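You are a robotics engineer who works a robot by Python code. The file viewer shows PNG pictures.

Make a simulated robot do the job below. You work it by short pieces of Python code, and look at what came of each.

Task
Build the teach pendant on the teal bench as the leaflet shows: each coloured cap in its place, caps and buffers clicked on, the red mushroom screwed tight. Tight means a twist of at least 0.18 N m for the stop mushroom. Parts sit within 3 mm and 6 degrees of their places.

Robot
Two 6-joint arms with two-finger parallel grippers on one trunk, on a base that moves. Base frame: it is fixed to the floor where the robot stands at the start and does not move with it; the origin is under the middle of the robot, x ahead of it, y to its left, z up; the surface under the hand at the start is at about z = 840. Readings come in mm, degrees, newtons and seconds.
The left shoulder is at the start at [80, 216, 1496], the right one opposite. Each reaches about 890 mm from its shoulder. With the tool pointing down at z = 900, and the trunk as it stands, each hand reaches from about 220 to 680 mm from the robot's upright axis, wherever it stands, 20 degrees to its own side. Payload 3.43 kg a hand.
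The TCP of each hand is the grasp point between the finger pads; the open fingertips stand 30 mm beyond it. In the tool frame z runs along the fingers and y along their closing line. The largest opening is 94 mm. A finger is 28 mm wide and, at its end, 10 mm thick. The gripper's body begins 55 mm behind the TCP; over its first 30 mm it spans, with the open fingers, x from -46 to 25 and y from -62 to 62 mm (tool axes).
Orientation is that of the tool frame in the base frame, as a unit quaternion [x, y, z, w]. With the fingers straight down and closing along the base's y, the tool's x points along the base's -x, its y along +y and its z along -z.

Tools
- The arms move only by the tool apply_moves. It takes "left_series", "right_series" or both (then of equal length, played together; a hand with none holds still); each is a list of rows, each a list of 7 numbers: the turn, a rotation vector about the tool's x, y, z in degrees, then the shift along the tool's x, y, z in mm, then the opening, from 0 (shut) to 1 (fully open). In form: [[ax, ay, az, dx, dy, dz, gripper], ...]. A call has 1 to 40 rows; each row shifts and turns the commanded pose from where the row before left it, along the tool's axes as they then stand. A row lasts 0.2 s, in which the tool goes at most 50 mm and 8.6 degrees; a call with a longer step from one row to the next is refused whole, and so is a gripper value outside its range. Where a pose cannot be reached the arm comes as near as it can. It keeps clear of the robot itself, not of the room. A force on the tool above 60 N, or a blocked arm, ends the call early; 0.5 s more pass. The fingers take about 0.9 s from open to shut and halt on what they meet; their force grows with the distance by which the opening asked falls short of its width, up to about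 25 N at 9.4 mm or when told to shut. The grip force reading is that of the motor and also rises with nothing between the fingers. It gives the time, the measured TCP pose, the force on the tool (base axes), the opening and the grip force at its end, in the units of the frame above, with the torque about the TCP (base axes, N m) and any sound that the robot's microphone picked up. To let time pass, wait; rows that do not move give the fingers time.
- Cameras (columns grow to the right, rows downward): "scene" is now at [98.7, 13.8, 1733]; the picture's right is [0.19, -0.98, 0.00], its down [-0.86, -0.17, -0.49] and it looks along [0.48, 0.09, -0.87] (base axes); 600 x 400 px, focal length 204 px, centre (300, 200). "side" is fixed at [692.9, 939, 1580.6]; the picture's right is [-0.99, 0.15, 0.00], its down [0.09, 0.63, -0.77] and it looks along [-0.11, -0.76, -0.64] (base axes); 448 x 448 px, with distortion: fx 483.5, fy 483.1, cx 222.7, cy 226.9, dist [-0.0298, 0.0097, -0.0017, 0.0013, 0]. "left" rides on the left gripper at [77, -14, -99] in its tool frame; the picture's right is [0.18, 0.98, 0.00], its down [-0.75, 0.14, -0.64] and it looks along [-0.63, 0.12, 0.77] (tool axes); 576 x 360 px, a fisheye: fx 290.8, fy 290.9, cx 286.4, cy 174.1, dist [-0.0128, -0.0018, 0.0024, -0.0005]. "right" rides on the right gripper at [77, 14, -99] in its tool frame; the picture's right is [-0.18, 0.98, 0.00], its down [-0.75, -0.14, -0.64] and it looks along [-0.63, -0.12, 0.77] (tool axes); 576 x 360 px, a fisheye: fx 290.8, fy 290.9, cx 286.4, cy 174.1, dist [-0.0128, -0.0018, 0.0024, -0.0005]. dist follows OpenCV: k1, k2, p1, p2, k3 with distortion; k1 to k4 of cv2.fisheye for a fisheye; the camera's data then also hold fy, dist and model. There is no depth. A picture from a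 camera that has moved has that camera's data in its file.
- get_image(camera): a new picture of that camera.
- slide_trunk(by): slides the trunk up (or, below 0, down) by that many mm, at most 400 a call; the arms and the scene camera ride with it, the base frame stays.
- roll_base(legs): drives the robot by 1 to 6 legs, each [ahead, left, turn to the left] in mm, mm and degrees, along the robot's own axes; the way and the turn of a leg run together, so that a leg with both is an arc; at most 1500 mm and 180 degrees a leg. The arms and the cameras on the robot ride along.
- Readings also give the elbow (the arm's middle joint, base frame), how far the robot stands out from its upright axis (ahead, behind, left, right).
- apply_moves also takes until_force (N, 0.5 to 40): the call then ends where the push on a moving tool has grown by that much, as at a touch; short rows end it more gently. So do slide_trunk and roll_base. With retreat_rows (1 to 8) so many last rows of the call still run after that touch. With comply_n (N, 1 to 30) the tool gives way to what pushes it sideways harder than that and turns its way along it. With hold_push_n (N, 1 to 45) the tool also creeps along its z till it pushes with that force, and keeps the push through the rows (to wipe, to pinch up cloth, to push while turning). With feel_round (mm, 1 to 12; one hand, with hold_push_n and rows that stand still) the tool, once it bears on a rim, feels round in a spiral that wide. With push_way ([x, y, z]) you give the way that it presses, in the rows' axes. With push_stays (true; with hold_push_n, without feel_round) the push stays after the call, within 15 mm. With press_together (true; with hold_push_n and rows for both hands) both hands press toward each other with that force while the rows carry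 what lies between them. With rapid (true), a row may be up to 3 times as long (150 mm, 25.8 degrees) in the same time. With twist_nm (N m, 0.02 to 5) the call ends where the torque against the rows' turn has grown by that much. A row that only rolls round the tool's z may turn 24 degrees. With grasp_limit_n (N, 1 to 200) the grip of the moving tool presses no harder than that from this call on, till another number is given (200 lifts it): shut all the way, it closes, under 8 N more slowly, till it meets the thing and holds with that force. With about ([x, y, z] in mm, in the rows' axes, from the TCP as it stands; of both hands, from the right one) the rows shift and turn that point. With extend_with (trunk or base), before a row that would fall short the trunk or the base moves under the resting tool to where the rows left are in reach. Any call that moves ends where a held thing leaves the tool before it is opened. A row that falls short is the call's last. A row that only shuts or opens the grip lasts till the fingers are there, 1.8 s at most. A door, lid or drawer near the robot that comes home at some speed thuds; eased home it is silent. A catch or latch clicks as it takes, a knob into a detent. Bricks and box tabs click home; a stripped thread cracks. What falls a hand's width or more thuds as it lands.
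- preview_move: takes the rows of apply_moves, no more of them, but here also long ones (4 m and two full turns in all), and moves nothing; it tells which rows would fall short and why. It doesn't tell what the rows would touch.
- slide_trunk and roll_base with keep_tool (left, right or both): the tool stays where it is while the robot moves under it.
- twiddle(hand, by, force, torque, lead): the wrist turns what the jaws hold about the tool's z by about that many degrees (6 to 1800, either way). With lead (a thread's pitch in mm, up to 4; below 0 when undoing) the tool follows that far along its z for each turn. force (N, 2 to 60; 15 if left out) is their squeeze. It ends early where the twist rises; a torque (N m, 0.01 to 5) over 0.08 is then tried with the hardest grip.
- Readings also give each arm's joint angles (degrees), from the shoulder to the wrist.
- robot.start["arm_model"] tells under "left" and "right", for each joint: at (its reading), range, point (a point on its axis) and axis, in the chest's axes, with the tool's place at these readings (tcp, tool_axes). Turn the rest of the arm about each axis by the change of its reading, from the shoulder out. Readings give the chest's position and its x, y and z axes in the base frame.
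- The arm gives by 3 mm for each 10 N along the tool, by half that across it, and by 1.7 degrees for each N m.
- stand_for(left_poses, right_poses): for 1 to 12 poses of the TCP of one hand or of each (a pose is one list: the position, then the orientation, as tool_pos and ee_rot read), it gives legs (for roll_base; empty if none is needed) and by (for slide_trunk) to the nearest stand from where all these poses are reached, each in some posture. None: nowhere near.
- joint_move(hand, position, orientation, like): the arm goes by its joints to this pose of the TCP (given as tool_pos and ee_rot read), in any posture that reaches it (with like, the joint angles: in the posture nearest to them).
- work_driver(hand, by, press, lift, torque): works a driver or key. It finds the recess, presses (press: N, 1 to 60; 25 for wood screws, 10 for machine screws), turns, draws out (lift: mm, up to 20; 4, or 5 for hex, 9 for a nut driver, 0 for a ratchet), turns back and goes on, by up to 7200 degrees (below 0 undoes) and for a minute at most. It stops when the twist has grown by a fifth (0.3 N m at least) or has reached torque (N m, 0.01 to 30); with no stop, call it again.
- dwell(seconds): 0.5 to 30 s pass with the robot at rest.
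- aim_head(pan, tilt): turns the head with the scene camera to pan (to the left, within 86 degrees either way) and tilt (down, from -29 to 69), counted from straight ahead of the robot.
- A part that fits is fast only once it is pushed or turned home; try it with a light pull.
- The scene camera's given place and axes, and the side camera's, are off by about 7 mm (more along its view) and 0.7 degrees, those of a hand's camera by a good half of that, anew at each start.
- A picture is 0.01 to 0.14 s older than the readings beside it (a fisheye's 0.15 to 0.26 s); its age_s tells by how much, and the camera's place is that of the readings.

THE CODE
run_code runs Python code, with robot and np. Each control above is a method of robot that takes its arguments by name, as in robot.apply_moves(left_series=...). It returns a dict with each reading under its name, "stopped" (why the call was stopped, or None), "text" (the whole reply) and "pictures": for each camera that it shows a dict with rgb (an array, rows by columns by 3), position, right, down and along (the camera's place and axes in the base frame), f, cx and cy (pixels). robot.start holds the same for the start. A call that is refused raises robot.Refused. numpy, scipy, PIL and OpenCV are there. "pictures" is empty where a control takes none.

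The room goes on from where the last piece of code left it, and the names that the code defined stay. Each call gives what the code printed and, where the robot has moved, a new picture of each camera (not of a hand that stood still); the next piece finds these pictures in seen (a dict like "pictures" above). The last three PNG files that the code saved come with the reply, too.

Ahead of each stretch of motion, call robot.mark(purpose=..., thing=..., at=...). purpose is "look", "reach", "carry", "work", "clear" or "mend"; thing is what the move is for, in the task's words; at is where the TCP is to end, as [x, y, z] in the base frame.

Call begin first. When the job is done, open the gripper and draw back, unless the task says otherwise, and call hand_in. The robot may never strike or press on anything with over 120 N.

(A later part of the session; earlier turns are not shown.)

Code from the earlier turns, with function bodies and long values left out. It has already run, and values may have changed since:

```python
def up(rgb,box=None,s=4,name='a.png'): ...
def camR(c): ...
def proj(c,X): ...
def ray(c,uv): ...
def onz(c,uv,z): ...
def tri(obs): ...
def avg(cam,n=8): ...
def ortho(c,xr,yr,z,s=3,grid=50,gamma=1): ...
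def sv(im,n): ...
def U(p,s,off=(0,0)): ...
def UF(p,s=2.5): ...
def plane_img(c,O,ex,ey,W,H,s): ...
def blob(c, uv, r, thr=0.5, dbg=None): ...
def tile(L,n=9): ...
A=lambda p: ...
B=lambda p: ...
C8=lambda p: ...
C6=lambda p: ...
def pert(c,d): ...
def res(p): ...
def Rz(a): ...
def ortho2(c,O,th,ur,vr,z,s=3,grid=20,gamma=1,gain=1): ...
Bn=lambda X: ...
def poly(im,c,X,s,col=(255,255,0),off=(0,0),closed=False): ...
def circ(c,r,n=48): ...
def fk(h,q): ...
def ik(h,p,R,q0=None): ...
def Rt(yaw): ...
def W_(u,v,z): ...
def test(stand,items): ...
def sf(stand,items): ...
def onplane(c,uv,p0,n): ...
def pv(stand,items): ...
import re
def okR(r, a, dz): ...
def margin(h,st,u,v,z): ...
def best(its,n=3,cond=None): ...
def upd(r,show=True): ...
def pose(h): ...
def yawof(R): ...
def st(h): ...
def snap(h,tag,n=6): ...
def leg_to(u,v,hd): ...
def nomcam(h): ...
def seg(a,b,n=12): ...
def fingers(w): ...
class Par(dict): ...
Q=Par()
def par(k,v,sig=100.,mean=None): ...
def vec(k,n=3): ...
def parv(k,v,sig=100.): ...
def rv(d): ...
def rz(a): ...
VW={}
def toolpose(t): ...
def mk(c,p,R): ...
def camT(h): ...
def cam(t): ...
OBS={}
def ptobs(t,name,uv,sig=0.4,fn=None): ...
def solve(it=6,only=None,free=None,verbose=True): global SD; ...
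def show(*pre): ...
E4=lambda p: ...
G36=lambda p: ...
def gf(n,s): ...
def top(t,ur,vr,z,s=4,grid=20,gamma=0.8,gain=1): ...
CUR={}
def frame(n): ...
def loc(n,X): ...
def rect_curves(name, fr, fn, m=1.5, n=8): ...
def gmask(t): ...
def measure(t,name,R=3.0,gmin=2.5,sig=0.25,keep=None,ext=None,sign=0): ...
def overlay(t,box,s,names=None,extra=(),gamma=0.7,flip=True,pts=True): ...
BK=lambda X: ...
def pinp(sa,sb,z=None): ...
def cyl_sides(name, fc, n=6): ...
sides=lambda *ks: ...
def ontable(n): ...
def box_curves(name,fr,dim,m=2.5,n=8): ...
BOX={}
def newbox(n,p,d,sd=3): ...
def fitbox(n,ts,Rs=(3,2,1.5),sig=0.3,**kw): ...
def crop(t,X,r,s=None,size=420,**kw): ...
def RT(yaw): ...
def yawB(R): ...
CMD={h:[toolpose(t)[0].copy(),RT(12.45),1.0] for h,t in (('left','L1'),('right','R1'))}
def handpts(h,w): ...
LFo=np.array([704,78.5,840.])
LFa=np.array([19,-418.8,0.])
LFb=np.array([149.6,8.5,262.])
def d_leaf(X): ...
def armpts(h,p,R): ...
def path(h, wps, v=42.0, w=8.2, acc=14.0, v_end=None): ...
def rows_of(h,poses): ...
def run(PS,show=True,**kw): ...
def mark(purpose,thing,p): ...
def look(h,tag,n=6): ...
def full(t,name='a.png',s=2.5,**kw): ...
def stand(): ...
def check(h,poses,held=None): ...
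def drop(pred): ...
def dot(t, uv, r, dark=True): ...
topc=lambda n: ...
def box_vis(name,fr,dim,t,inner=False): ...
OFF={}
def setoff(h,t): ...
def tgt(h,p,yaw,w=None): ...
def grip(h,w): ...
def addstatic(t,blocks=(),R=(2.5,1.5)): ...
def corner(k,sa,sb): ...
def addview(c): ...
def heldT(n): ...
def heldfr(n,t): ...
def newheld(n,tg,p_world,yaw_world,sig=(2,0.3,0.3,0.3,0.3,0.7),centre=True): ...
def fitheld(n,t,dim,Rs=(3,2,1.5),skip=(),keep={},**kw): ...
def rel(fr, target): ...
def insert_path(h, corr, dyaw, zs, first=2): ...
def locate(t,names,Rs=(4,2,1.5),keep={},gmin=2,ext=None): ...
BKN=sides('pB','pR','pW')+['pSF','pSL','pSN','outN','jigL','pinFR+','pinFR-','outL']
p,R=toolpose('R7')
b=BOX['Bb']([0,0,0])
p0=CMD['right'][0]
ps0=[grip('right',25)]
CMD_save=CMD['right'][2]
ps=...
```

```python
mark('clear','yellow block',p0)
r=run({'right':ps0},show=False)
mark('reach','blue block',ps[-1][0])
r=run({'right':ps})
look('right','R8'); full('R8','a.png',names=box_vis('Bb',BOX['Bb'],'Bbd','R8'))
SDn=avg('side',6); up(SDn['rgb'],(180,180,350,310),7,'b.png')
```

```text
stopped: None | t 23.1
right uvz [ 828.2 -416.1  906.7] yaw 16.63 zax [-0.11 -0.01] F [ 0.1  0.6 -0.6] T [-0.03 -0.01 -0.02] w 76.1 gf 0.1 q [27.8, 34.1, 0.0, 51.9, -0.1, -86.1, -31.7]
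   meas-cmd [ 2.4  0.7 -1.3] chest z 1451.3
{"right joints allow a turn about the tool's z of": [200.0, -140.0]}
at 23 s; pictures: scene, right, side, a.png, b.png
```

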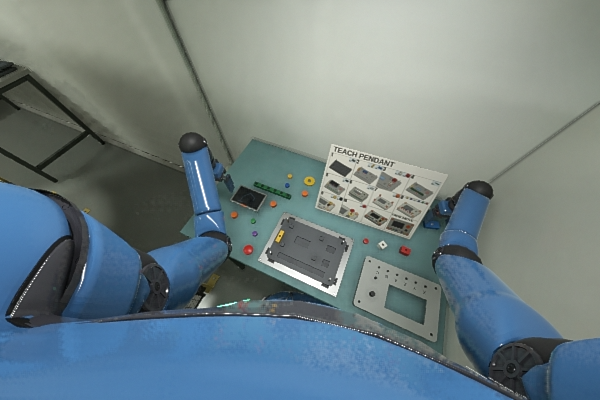

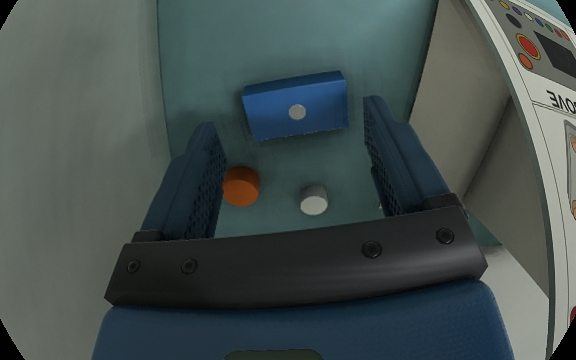

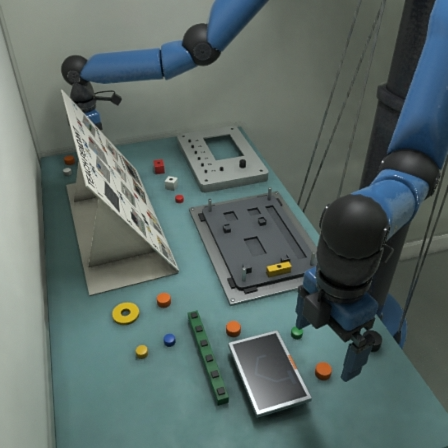

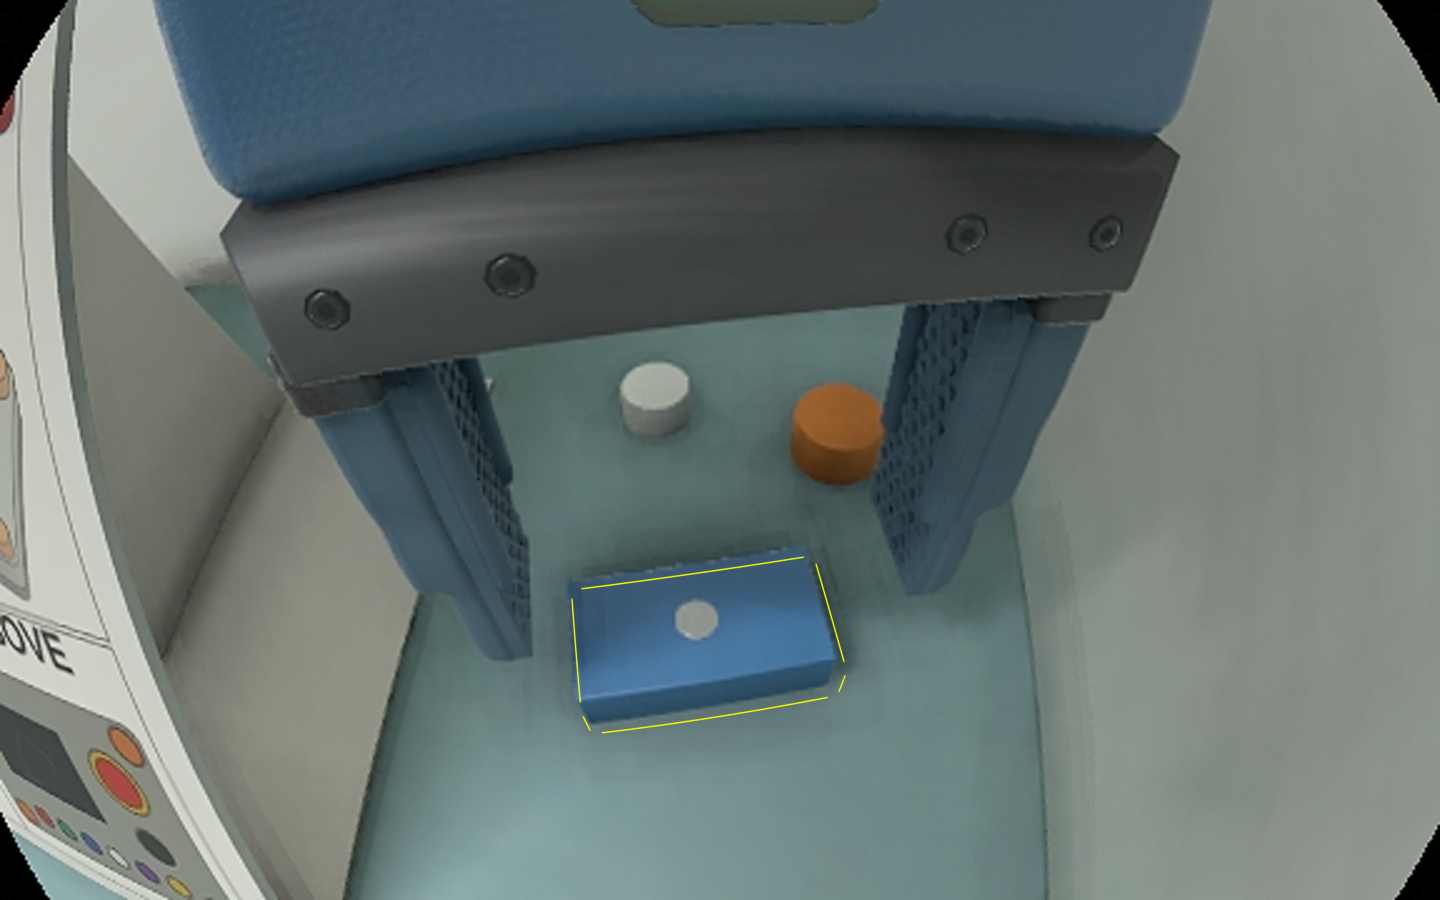

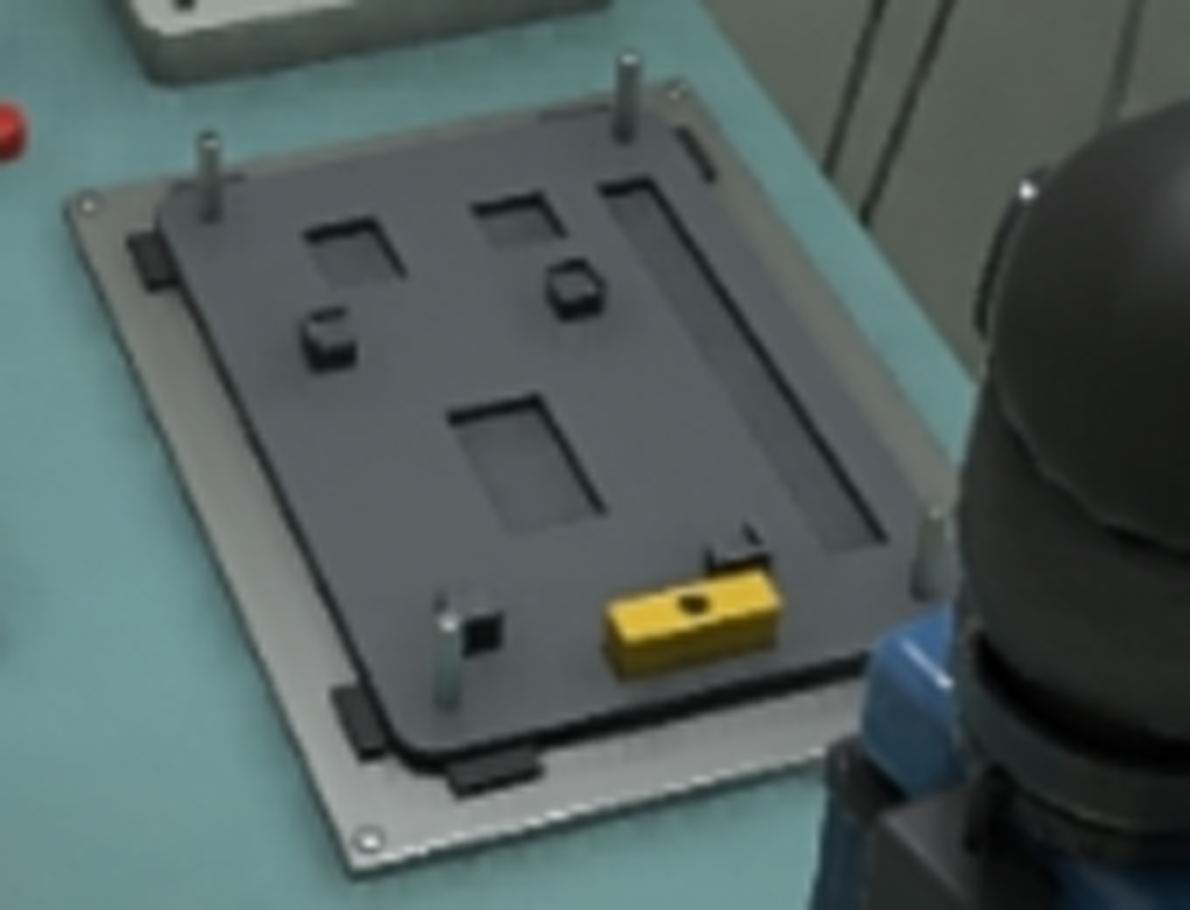

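```python
def cyl_curves(name,fr,dim,n=14,span=70):
    # dim: radius, height; silhouette arcs follow the camera
    def arc(top,far):
        def f(cp):
            o=fr([0,0,0]); a=fr([1,0,0])-o; b=fr([0,1,0])-o; r,h=vec(dim,2); t0=np.arctan2((cp-o)@b,(cp-o)@a)+(np.pi if far else 0)
            t=t0+np.radians(np.linspace(-span,span,n)); return fr(np.stack([r*np.cos(t),r*np.sin(t),np.full(n,h if top else 0)],-1))
        return f
    CUR[name+'cT']=arc(True,True); CUR[name+'cB']=arc(False,False); CUR[name+'cI']=arc(True,False)
    cyl_sides(name+'cS',lambda:(fr([0,0,1.5]),fr([0,0,Q[dim+'.1']-1.5]),Q[dim+'.0']),n=5)
CY={}
def newcyl(n,p,dim):
    parv(n,p[:2],20); fr=(lambda n:lambda X:np.asarray(X,float)+np.array([Q[n+'.0'],Q[n+'.1'],Q['tz']]))(n); CY[n]=(fr,dim); cyl_curves(n,fr,dim)
def cyl_edges(n,fr,dim,t,inner=False):
    cp=cam(t)['position']; o=fr([0,0,0]); d=cp-o; side=np.hypot(*d[:2])/d[2]*Q[dim+'.1']*cam(t)['f']/np.linalg.norm(d)
    return [n+'cT',n+'cB']+([n+'cS+',n+'cS-'] if side>7 else [])+([n+'cI'] if inner and side>5 else [])
def fitcyl(n,ts,Rs=(3,2,1.5),inner=False,freedim=False,**kw):
    fr,dim=CY[n]
    for R in Rs:
        for t in ts:
            for e in cyl_edges(n,fr,dim,t,inner): measure(t,e,R,**kw)
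        solve(5,only=lambda k:k[1].startswith(n+'c'),free=lambda p:p.startswith(n+'.') or (freedim and p.startswith(dim+'.')),verbose=False)
parv('capd',[10.3,11],2); parv('bufd',[13.5,14],2)
c=cam('R8'); pw=onz(c,UF((656,385)),Q['tz']+11); po=onz(c,UF((838,415)),Q['tz']+14); print(pw,po)
newcyl('Cw',pw,'capd'); newcyl('O4',po,'bufd')
fitcyl('Cw',['R8'],inner=True,freedim=True,gmin=1.5); fitcyl('O4',['R8'],inner=True,freedim=True,gmin=1.5)
ptobs('R8','Bbdot',dot('R8',UF((696,620)),12),0.25,topc('Bb')); solve(5,only=lambda k:k==('R8','Bbdot'),free=lambda p:p in('Bb.0','Bb.1'))
fitbox('Bb',['R8'],(4,2,1.5)); 
for R in (2,1.5): measure('R8','BbtN',R); solve(3)
show('Bb','Bbd','Cw','O4','capd','bufd','dR8','tz')
sv(overlay('R8',(200,50,380,230),6),'a.png')
p,R=toolpose('R8'); print(R.T@(BOX['Bb']([0,0,0])-p),yawB(R),setoff('right','R8'))
# leaflet's right edge, from this view
c=cam('R8'); n_=np.cross(LFa,LFb); n_/=np.linalg.norm(n_)
for uv in [(58,60),(62,300),(110,580),(200,800)]: print(onplane(c,UF(uv),LFo,n_).round(0))
print('plate edge',onz(c,UF((418,595)),840).round(0),onz(c,UF((347,895)),840).round(0),'bench edge',onz(c,UF((1015,520)),839).round(0),onz(c,UF((1047,880)),839).round(0))
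```

```text
[ 910.15299193 -388.59530565  850.18927896] [ 900.6762565  -444.42327192  853.18927896]
cost 0.0 n 2 last step 0.0
cost 357.1 n 261 last step 0.047
cost 357.0 n 261 last step 0.009
Bb.0=827.89(0.97) Bb.1=-412.26(0.79) Bb.2=16.66(0.21)
Bbd.0=15.77(0.12) Bbd.1=29.55(0.17) Bbd.2=16.16(0.35)
Cw.0=909.45(1.17) Cw.1=-388.10(0.82)
O4.0=897.95(1.14) O4.1=-445.15(0.83)
capd.0=10.52(0.09) capd.1=10.69(0.28)
bufd.0=13.35(0.13) bufd.1=15.84(0.27)
dR8.0=-1.01(0.74) dR8.1=-0.39(0.75) dR8.2=0.01(0.79) dR8.3=-0.00(0.07) dR8.4=-0.00(0.07) dR8.5=-0.00(0.07)
tz=839.15(0.56)
[-2.05478729  3.58541233 68.17065929] 16.56438011907086 [ 1.26611632  0.55015482 -0.67411237  0.06438012]
[ 814. -334.  999.]
[ 798. -335.  971.]
[ 777. -333.  935.]
[ 755. -334.  896.]
plate edge [ 832. -333.  840.] [ 748. -339.  840.] bench edge [ 877. -501.  839.] [ 772. -501.  839.]
at 23 s; pictures: a.png
```

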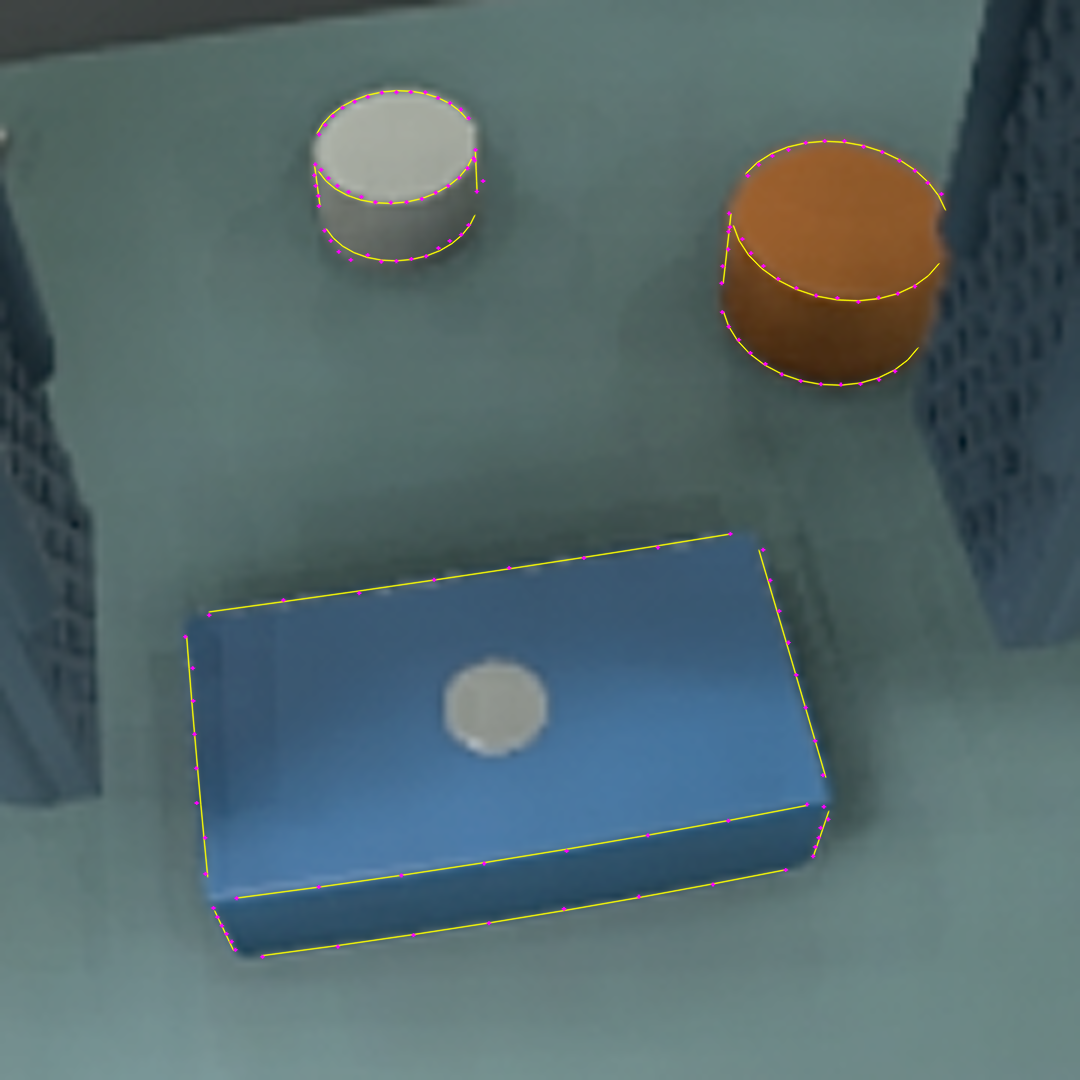

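```python
g=BOX['Bb']([0,0,38.7]); ps=path('right',[tgt('right',g+[0,0,12],Q['Bb.2'],74),tgt('right',g,Q['Bb.2'],72)],v=16,acc=6)
print(len(ps),check('right',ps))
mark('reach','blue block',g)
r=run({'right':ps+[(ps[-1][0],ps[-1][1],0.0)]})
look('right','R9')
fitcyl_static=lambda n,t:[measure(t,e,2,gmin=1.5) for e in cyl_edges(n,*CY[n],t,True)]
full('R9','a.png',names=box_vis('Bb',BOX['Bb'],'Bbd','R9')+['CwcT','CwcB','O4cT','O4cB'])
```

```text
4 {'leaf': 20, 'wallR': 30, 'wallF': 97, 'other': 533, 'tipz': 849, 'arm': 20}
stopped: None | t 25.4
right uvz [ 827.8 -413.1  880.6] yaw 16.63 zax [-0.23 -0.01] F [-0.4  0.1  1.5] T [ 0.    0.01 -0.02] w 59.4 gf 24.2 q [27.5, 36.1, 0.0, 43.1, -0.1, -79.4, -31.4]
   meas-cmd [ 1.1 -0.3  2.1] chest z 1451.3
{"right joints allow a turn about the tool's z of": [200.0, -140.0]}
at 25 s; pictures: scene, right, side, a.png
```

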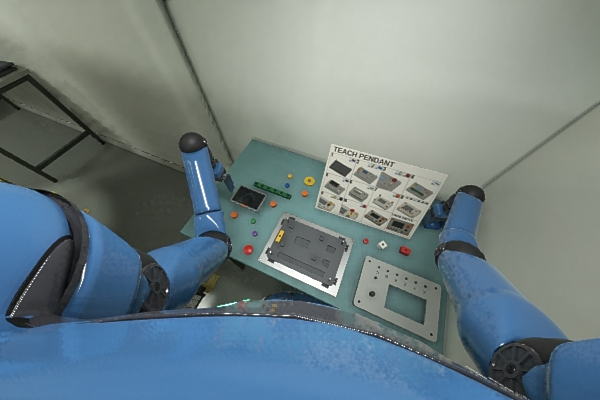

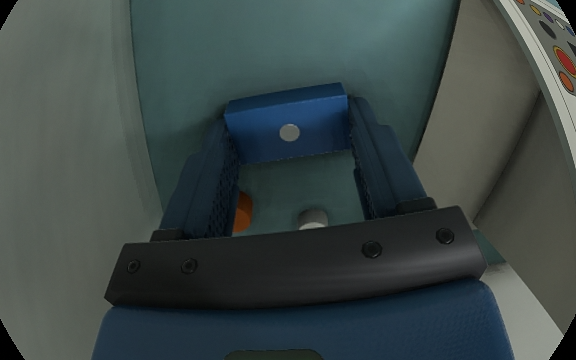

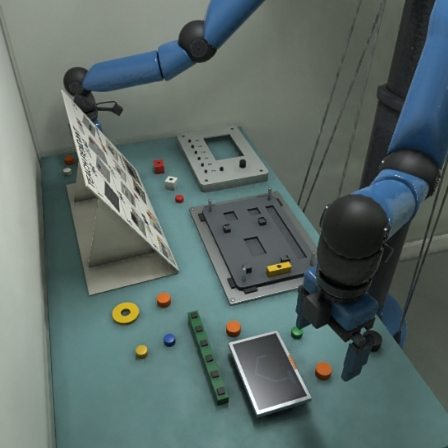

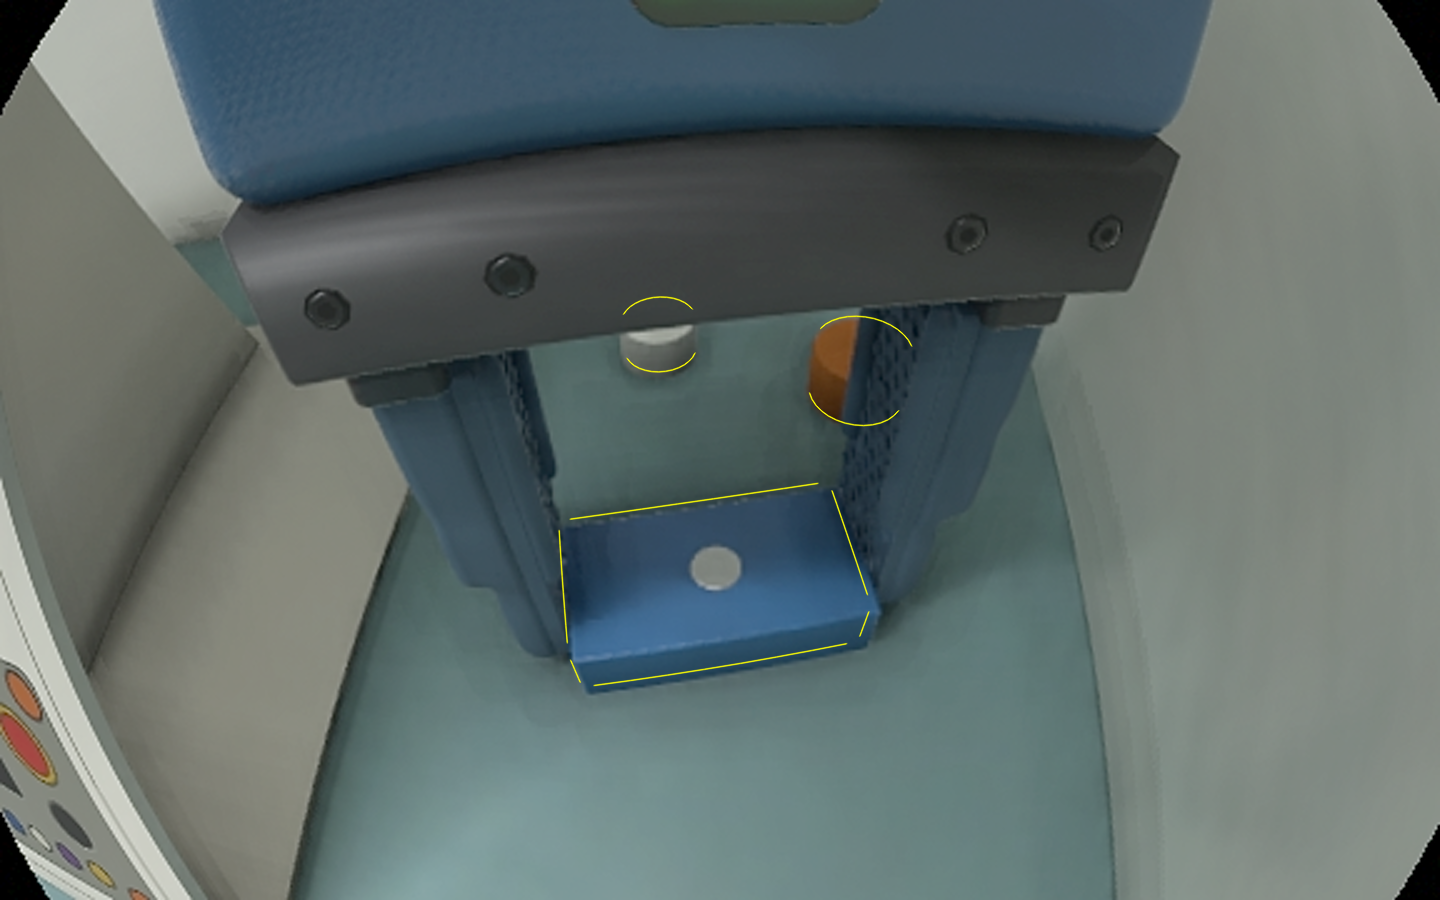

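```python
locate('R9',['CwcB','O4cB'],gmin=1.5)
parv('hB',[0,0,39.2,0,0,0],(2,0.3,0.8,0.3,0.3,1)); 
p0=CMD['right'][0]; OFF['right']=np.array([1.2,0.3,-0.6,0.05])
g=BK([Q['pB.0'],Q['pB.1'],47.2]); t_=tgt('right',g,Q['B.3'])
ps=path('right',[(p0[0]-4,p0[1]-3,p0[2]+22,16.5),(715,-412,932,15),(620,-250,950,9),(t_[0]+6,t_[1]-30,942,1),(t_[0],t_[1],t_[2]+14,t_[3]),t_],acc=10)
print(len(ps),check('right',ps))
mark('carry','blue block',g)
r=run({'right':ps})
look('right','R10')
BKN=sides('pR','pW')+['pSF','pSL','pSN','pSR','outN','outL','jigL','pinFR+','pinFR-','pBN']
locate('R10',BKN)
ptobs('R10','hBR10dot',dot('R10',UF((716,568)),14),0.3,lambda:heldfr('hB','R10')([0,0,Q['Bbd.2']]))
fr=fitheld('hB','R10','Bbd',skip=('tL','tR')); measure('R10','hBR10tN',2); solve(4); show('hB','Bbd','dR10','B')
print(rel(fr,BK([Q['pB.0'],Q['pB.1'],0])), setoff('right','R10'))
full('R10','a.png')
```

```text
20 {'leaf': 9, 'wallR': 30, 'wallF': 98, 'other': 152, 'tipz': 858, 'arm': 25}
stopped: None | t 29.8
right uvz [524.8  68.5 906.1] yaw 0.14 zax [-0.01 -0.11] F [-0.5 -0.1 -1. ] T [ 0.01 -0.   -0.01] w 59.4 gf 25.0 q [-43.9, 8.3, 0.0, 90.7, -0.1, -99.1, 56.3]
   meas-cmd [-0.8  1.1 -0.1] chest z 1451.3
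{"right joints allow a turn about the tool's z of": [110.0, -220.0]}
cost 452.5 n 279 last step 0.054
hB.0=1.18(0.63) hB.1=-0.14(0.14) hB.2=37.90(0.56) hB.3=-0.09(0.22) hB.4=0.10(0.26) hB.5=-1.75(0.47)
Bbd.0=15.96(0.11) Bbd.1=29.78(0.14) Bbd.2=16.26(0.34)
dR10.0=0.69(0.31) dR10.1=0.36(0.33) dR10.2=2.18(0.31) dR10.3=-0.04(0.06) dR10.4=-0.04(0.06) dR10.5=-0.07(0.04)
B.0=507.50(0.65) B.1=37.53(0.33) B.2=857.64(0.54) B.3=0.12(0.06)
(array([-2.33356096,  0.93205373, 12.88298733]), np.float64(-0.1871377109339425), array([-1.78815632,  0.07689189])) [ 0.09900135  1.48659332  2.22878552 -0.01510094]
at 30 s; pictures: scene, right, side, a.png
```

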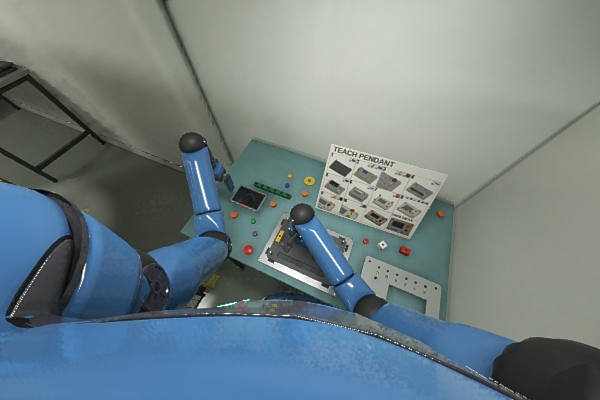

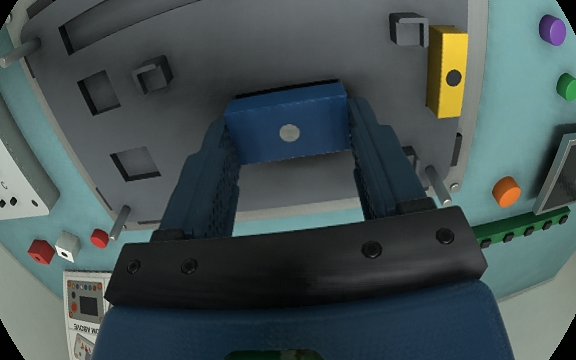

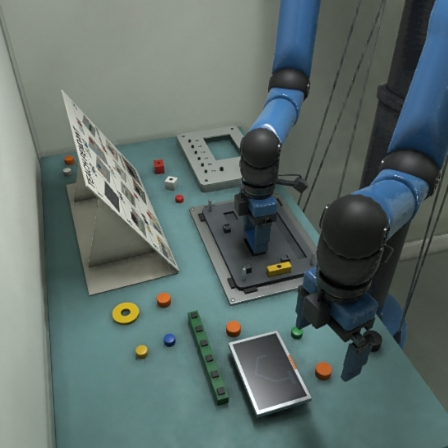

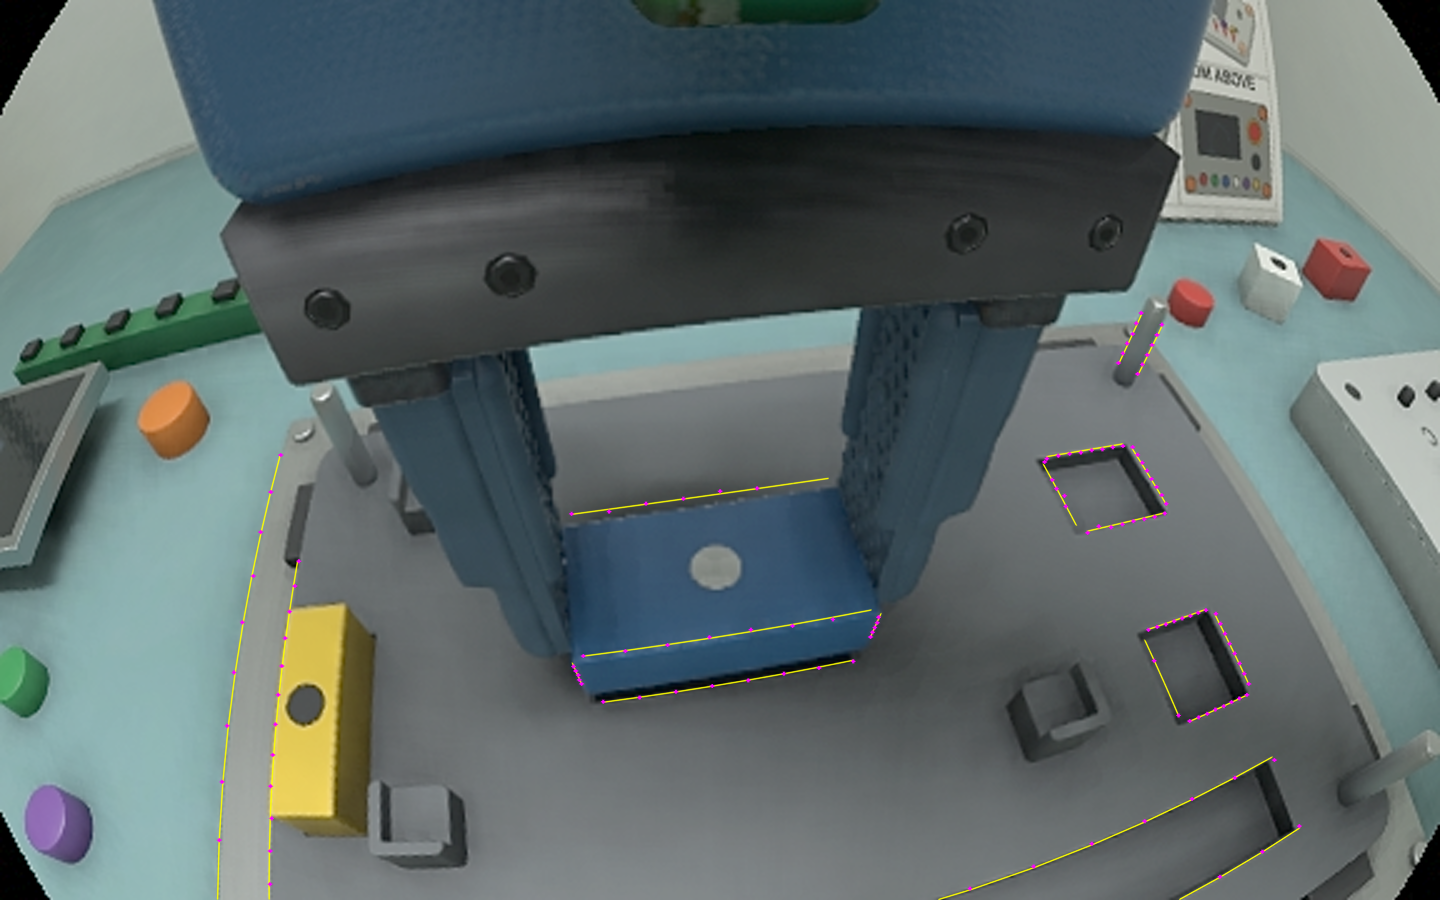

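```python
drop(lambda k:k[0]=='R10')
parv('hB',[0.3,0,38.7,0,0,0],(2,0.3,1,0.3,0.3,0.5))
for i in range(6): Q[f'dR10.{i}']=0
d9=dot('R9',UF((716,568)),14); d10=dot('R10',UF((716,568)),14); print(d9,d10)
ptobs('R9','hBR9dot',d9,0.3,lambda:heldfr('hB','R9')([0,0,Q['Bbd.2']]))
solve(3,only=lambda k:k[1]=='hBR9dot',free=lambda p:p.startswith('hB.'))
fitheld('hB','R9','Bbd',Rs=(2,1.5),skip=('tL','tR')); measure('R9','hBR9tN',1.5)
OBS[('R9','hBontable')]=lambda:np.array([(heldfr('hB','R9')([0,0,0])[2]-Q['tz'])/0.3])
ptobs('R10','Wbdot',UF((1279,263)),0.5,topc('Wb')); ptobs('R10','scrFL',UF((304,434)),0.5)
for nm,k,sa,sb,uv in [('c1','pR',1,1,(1038,461)),('c2','pR',-1,-1,(1166,513)),('c3','pW',1,1,(1138,634)),('c4','pW',-1,-1,(1248,697)),('c5','pB',-1,1,(595,703))]: ptobs('R10',nm,UF(uv),0.6,corner(k,sa,sb))
solve(5,only=lambda k:k[0]=='R10',free=lambda p:p.startswith('dR10.'))
locate('R10',[n for n in BKN if n not in('outL','outN')]+['pinFL+','pinFL-','pinNR+','pinNR-','outF','outR'],Rs=(2,1.5),keep={'outF':lambda i:4<i<10})
drop(lambda k:k[0]=='R10' and k[1] in['c%d'%i for i in range(1,6)])
solve(5); show('hB','Bbd','dR10','dR9','B','tz','heright','pB','pR','pW')
fr=heldfr('hB','R10'); print(rel(fr,BK([Q['pB.0'],Q['pB.1'],0])), setoff('right','R10'))
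sv(overlay('R9',(215,65,365,180),7),'a.png'); sv(overlay('R10',(0,0,380,240),3.8),'b.png')
print(sorted([(round(float(np.sqrt(np.mean(OBS[k]()**2))*getattr(OBS[k],'sg',.4)),2),k) for k in OBS if k[0] in('R10','R9')],reverse=True)[:8])
```

```text
[289.11263789 131.98946729] [289.07039159 132.56536461]
cost 0.1 n 6 last step 0.016
cost 7.3 n 6 last step 0.015
cost 417.7 n 279 last step 0.009
hB.0=1.68(0.61) hB.1=-0.25(0.14) hB.2=39.90(0.60) hB.3=0.05(0.18) hB.4=0.13(0.25) hB.5=-0.51(0.34)
Bbd.0=15.85(0.10) Bbd.1=29.51(0.13) Bbd.2=16.28(0.25)
dR10.0=0.36(0.31) dR10.1=-0.27(0.32) dR10.2=3.45(0.31) dR10.3=-0.00(0.05) dR10.4=0.02(0.06) dR10.5=0.05(0.04)
dR9.0=0.75(0.63) dR9.1=-0.13(0.59) dR9.2=-0.94(0.53) dR9.3=-0.00(0.07) dR9.4=-0.00(0.07) dR9.5=-0.00(0.07)
B.0=507.29(0.64) B.1=37.67(0.32) B.2=858.44(0.54) B.3=0.09(0.05)
tz=839.31(0.50)
heright.0=-0.61(0.61) heright.1=-1.35(0.17) heright.2=-0.22(0.48) heright.3=0.29(0.04) heright.4=-0.04(0.06) heright.5=-0.16(0.05)
pB.0=19.51(0.08) pB.1=30.13(0.10) pB.2=16.60(0.04) pB.3=30.62(0.06)
pR.0=37.46(0.09) pR.1=-87.96(0.15) pR.2=13.61(0.05) pR.3=17.49(0.07)
pW.0=-22.32(0.07) pW.1=-87.78(0.16) pW.2=13.58(0.04) pW.3=13.54(0.06)
(array([-3.04141791,  0.07984047, 11.36939019]), np.float64(0.10419846871321412), array([-0.48017385,  0.00115663])) [-0.2305226   0.8513196   3.50260977  0.10377903]
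[(1.2, ('R10', 'pinNR+')), (1.03, ('R9', 'CwcB')), (0.79, ('R10', 'pinNR-')), (0.38, ('R9', 'hBR9tF')), (0.36, ('R10', 'jigL')), (0.35, ('R10', 'scrFL')), (0.28, ('R9', 'hBR9vNR')), (0.2, ('R10', 'pSR'))]
at 30 s; pictures: a.png, b.png
```

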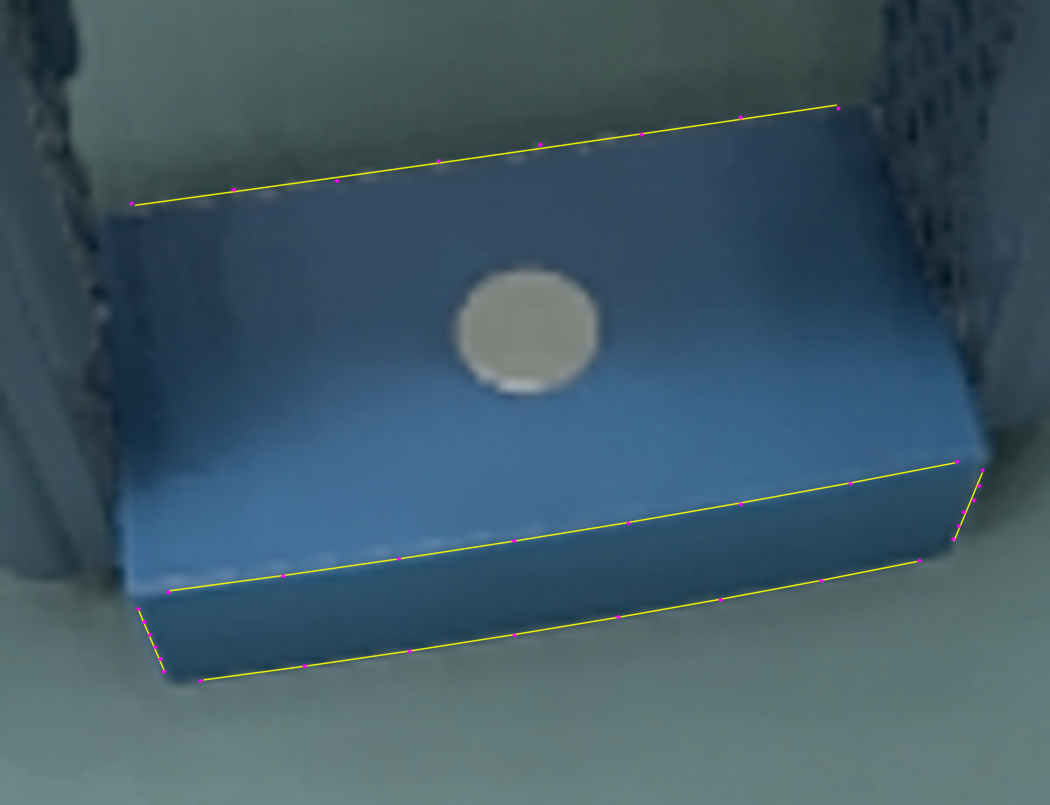

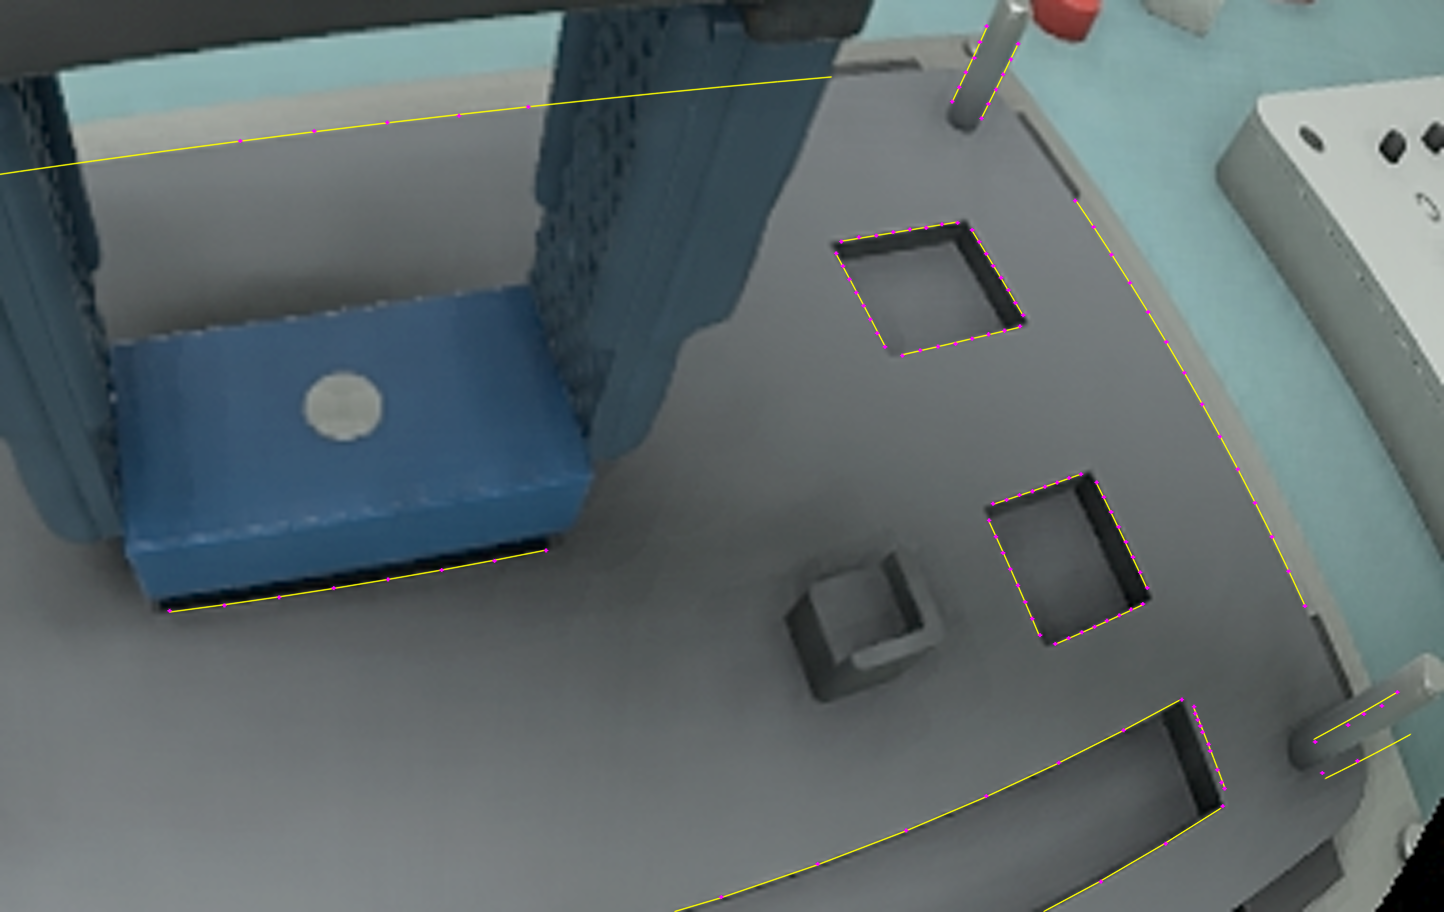

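```python
drop(lambda k:k in[('R10','pinNR+'),('R10','pinNR-'),('R9','CwcB'),('R10','pSR'),('R4','pSR')])
def lower(h,corr,dy,H,depth,F=4,stp=1.5,first=2):
    zs=list(np.arange(1,int(np.ceil((H-2)/4))+1)*(H-2)/np.ceil((H-2)/4)); zs+=list(np.arange(H-2+stp,H+depth+2.6,stp))
    ps=insert_path(h,corr,dy,zs,first=min(first,len(zs))); c0=CMD[h][0].copy()
    r=run({h:ps},until_force=F)
    m=re.search(r'row (\d+)',r['stopped'] or '')
    if m:
        i=int(m.group(1))-1; print('stopped at commanded depth %.1f..%.1f; rim expected at %.1f, floor at %.1f'%(zs[max(i-1,0)],zs[i],H,H+depth))
        CMD[h][0]=ps[i][0]+[0,0,1.5]; CMD[h][1]=ps[i][1]
    return r
mark('carry','blue block',BK([Q['pB.0'],Q['pB.1'],33.5]))
r=lower('right',(2.6,-0.1),-0.1,11.2,6.5)
look('right','R11')
BKN=sides('pR','pW')+['pSF','pSN','jigL','pinFR+','pinFR-','pinFL+','pinFL-','outR']
def seed(t,tprev,d):
    p,R=toolpose(tprev); dd=p+d-VW[t]['P0']
    for i in range(3): Q[f'd{t}.{i}']=dd[i]
seed('R11','R10',CMD['right'][0]-VW['R10']['cmd'][0])
locate('R11',BKN)
print(toolpose('R11')[0]-toolpose('R10')[0], rel(heldfr('hB','R11'),BK([Q['pB.0'],Q['pB.1'],0])),dot('R11',UF((716,568)),14))
full('R11','a.png')
```

```text
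stopped: stopped in row 9 (right hand): the force on the tool changed by as much as was asked; the commanded pose now lies on the row's line, as far along as the tool got | t 32.0
right uvz [527.9  68.  891.2] yaw 0.14 zax [0. 0.] F [ 0.9 -0.   1.8] T [ 0.02 -0.   -0.02] w 59.4 gf 24.5 q [-43.4, 8.5, 0.0, 88.0, 0.0, -96.5, 55.9]
   meas-cmd [0. 0. 0.] chest z 1451.2
{"right joints allow a turn about the tool's z of": [110.0, -220.0], 'stopped in row 9 (right hand)': "the force on the tool changed by as much as was asked; the commanded pose now lies on the row's line, as far along as the tool got"}
stopped at commanded depth 16.7..18.2; rim expected at 11.2, floor at 17.7
[  3.04555744  -0.32586965 -18.00821373] (array([ 0.03028784, -0.21747479, -6.6401691 ]), np.float64(0.13612335053302912), array([-0.5174343 , -0.04148762])) [289.08223868 132.53528508]
at 32 s; pictures: scene, right, side, a.png
```

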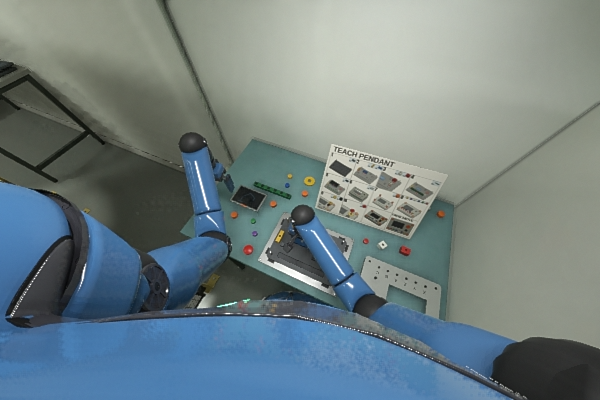

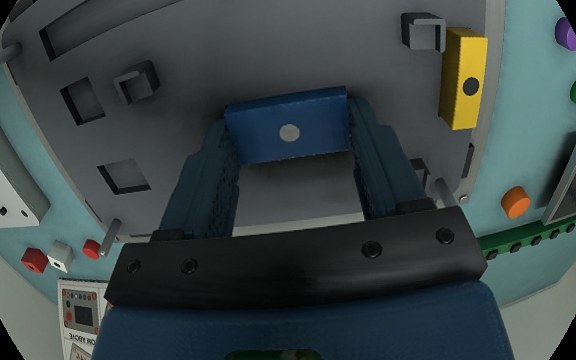

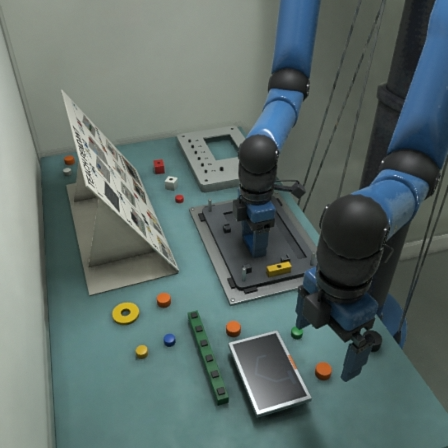

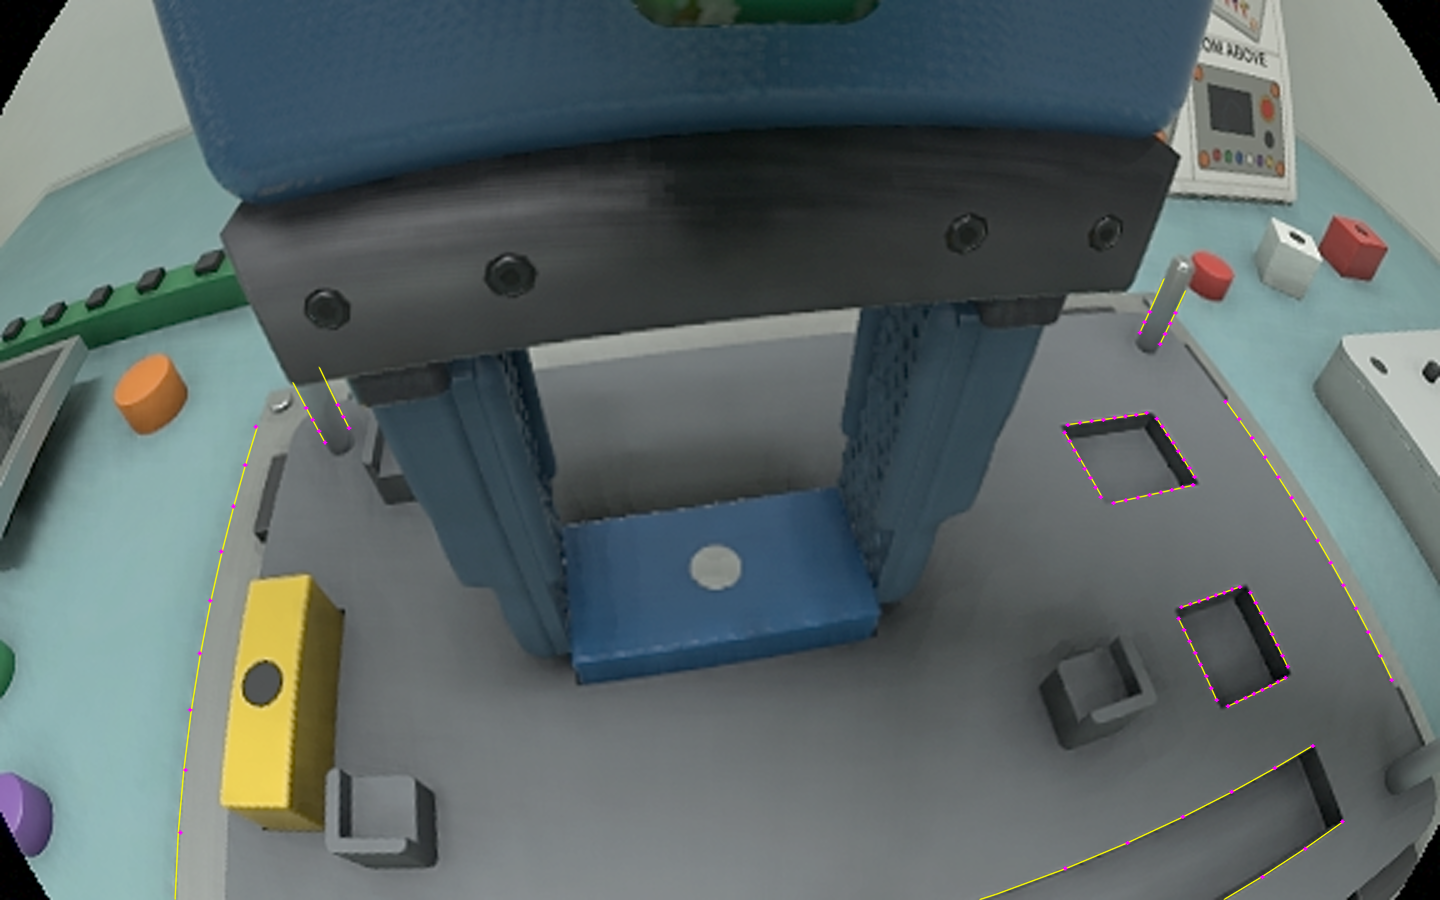

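```python
solve(3,verbose=False)
def resync(h,t,dz=0.): CMD[h][0]=toolpose(t)[0]+[0,0,dz]; OFF[h]=np.zeros(4)
def release_and_go(h,w,thing,wps,nxt,purpose='reach',**kw):
    p0=CMD[h][0].copy(); g0=CMD[h][2]; ps0=[grip(h,w)]; CMD[h][2]=w/94; ps=path(h,wps,**kw); CMD[h][2]=g0
    ck=check(h,ps); print(len(ps),ck)
    assert min(ck['leaf'],ck['wallR'],ck['other'])>5
    t=robot.preview_move(**{h+'_series':rows_of(h,ps)})['text']
    assert 'short' not in t,t
    mark('clear',thing,p0); run({h:ps0},show=False)
    mark(purpose,nxt,ps[-1][0]); return run({h:ps})
resync('right','R11',-0.5); p0=CMD['right'][0]; b=BOX['Wb']([0,0,0]); yw=Q['Wb.2']
r=release_and_go('right',68,'blue block',[(p0[0],p0[1],p0[2]+20,0,68),(p0[0]+20,p0[1]-50,940,-6,60),(b[0]-12,b[1]+40,938,yw+4,44),(b[0],b[1],910,yw,42)],'white block',acc=12)
look('right','R12')
def nearblocks(t,ns):
    for n in ns:
        c=cam(t); X=topc(n)(); r=int(8*c['f']/np.linalg.norm(X-c['position'])+1); uv=dot(t,proj(c,X),r); uv=dot(t,uv,r); ptobs(t,n+'dot',uv,0.25,topc(n))
    solve(4,only=lambda k:k[0]==t,free=lambda p:p.startswith('d'+t+'.'),verbose=False)
    for n in ns: locate(t,box_vis(n,BOX[n],n+'d',t),Rs=(2,1.5))
nearblocks('R12',['Wb','Rb']); solve(3); show('Wb','Wbd','Rb','Rbd','dR12')
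p,R=toolpose('R12'); print(R.T@(BOX['Wb']([0,0,0])-p),yawB(R),setoff('right','R12'))
full('R12','a.png')
```

```text
12 {'leaf': 55, 'wallR': 199, 'wallF': 264, 'other': 156, 'tipz': 872, 'arm': 39}
stopped: None | t 35.8
right uvz [ 648.3 -238.   909.8] yaw -35.51 zax [0.04 0.11] F [-0.5 -0.4 -0.6] T [0.01 0.01 0.02] w 42.0 gf 0.0 q [7.0, -0.9, 0.0, 102.3, 0.1, -101.4, 40.9]
   meas-cmd [ 1.2 -1.9 -0.2] chest z 1451.3
{"right joints allow a turn about the tool's z of": [130.0, -210.0]}
cost 440.6 n 291 last step 0.009
Wb.0=647.14(0.58) Wb.1=-236.15(0.41) Wb.2=-35.47(0.29)
Wbd.0=12.65(0.06) Wbd.1=12.61(0.05) Wbd.2=25.77(0.15)
Rb.0=661.45(0.60) Rb.1=-324.98(0.45) Rb.2=-4.79(0.25)
Rbd.0=12.65(0.06) Rbd.1=16.32(0.13) Rbd.2=25.90(0.20)
dR12.0=-0.23(0.38) dR12.1=0.25(0.52) dR12.2=1.45(0.49) dR12.3=-0.02(0.07) dR12.4=-0.00(0.07) dR12.5=0.04(0.06)
[ 1.24744945  0.44542489 72.20774564] -35.453964784533426 [ 0.73836074 -1.21628292  1.37078463  0.28724354]
at 36 s; pictures: scene, right, side, a.png
```

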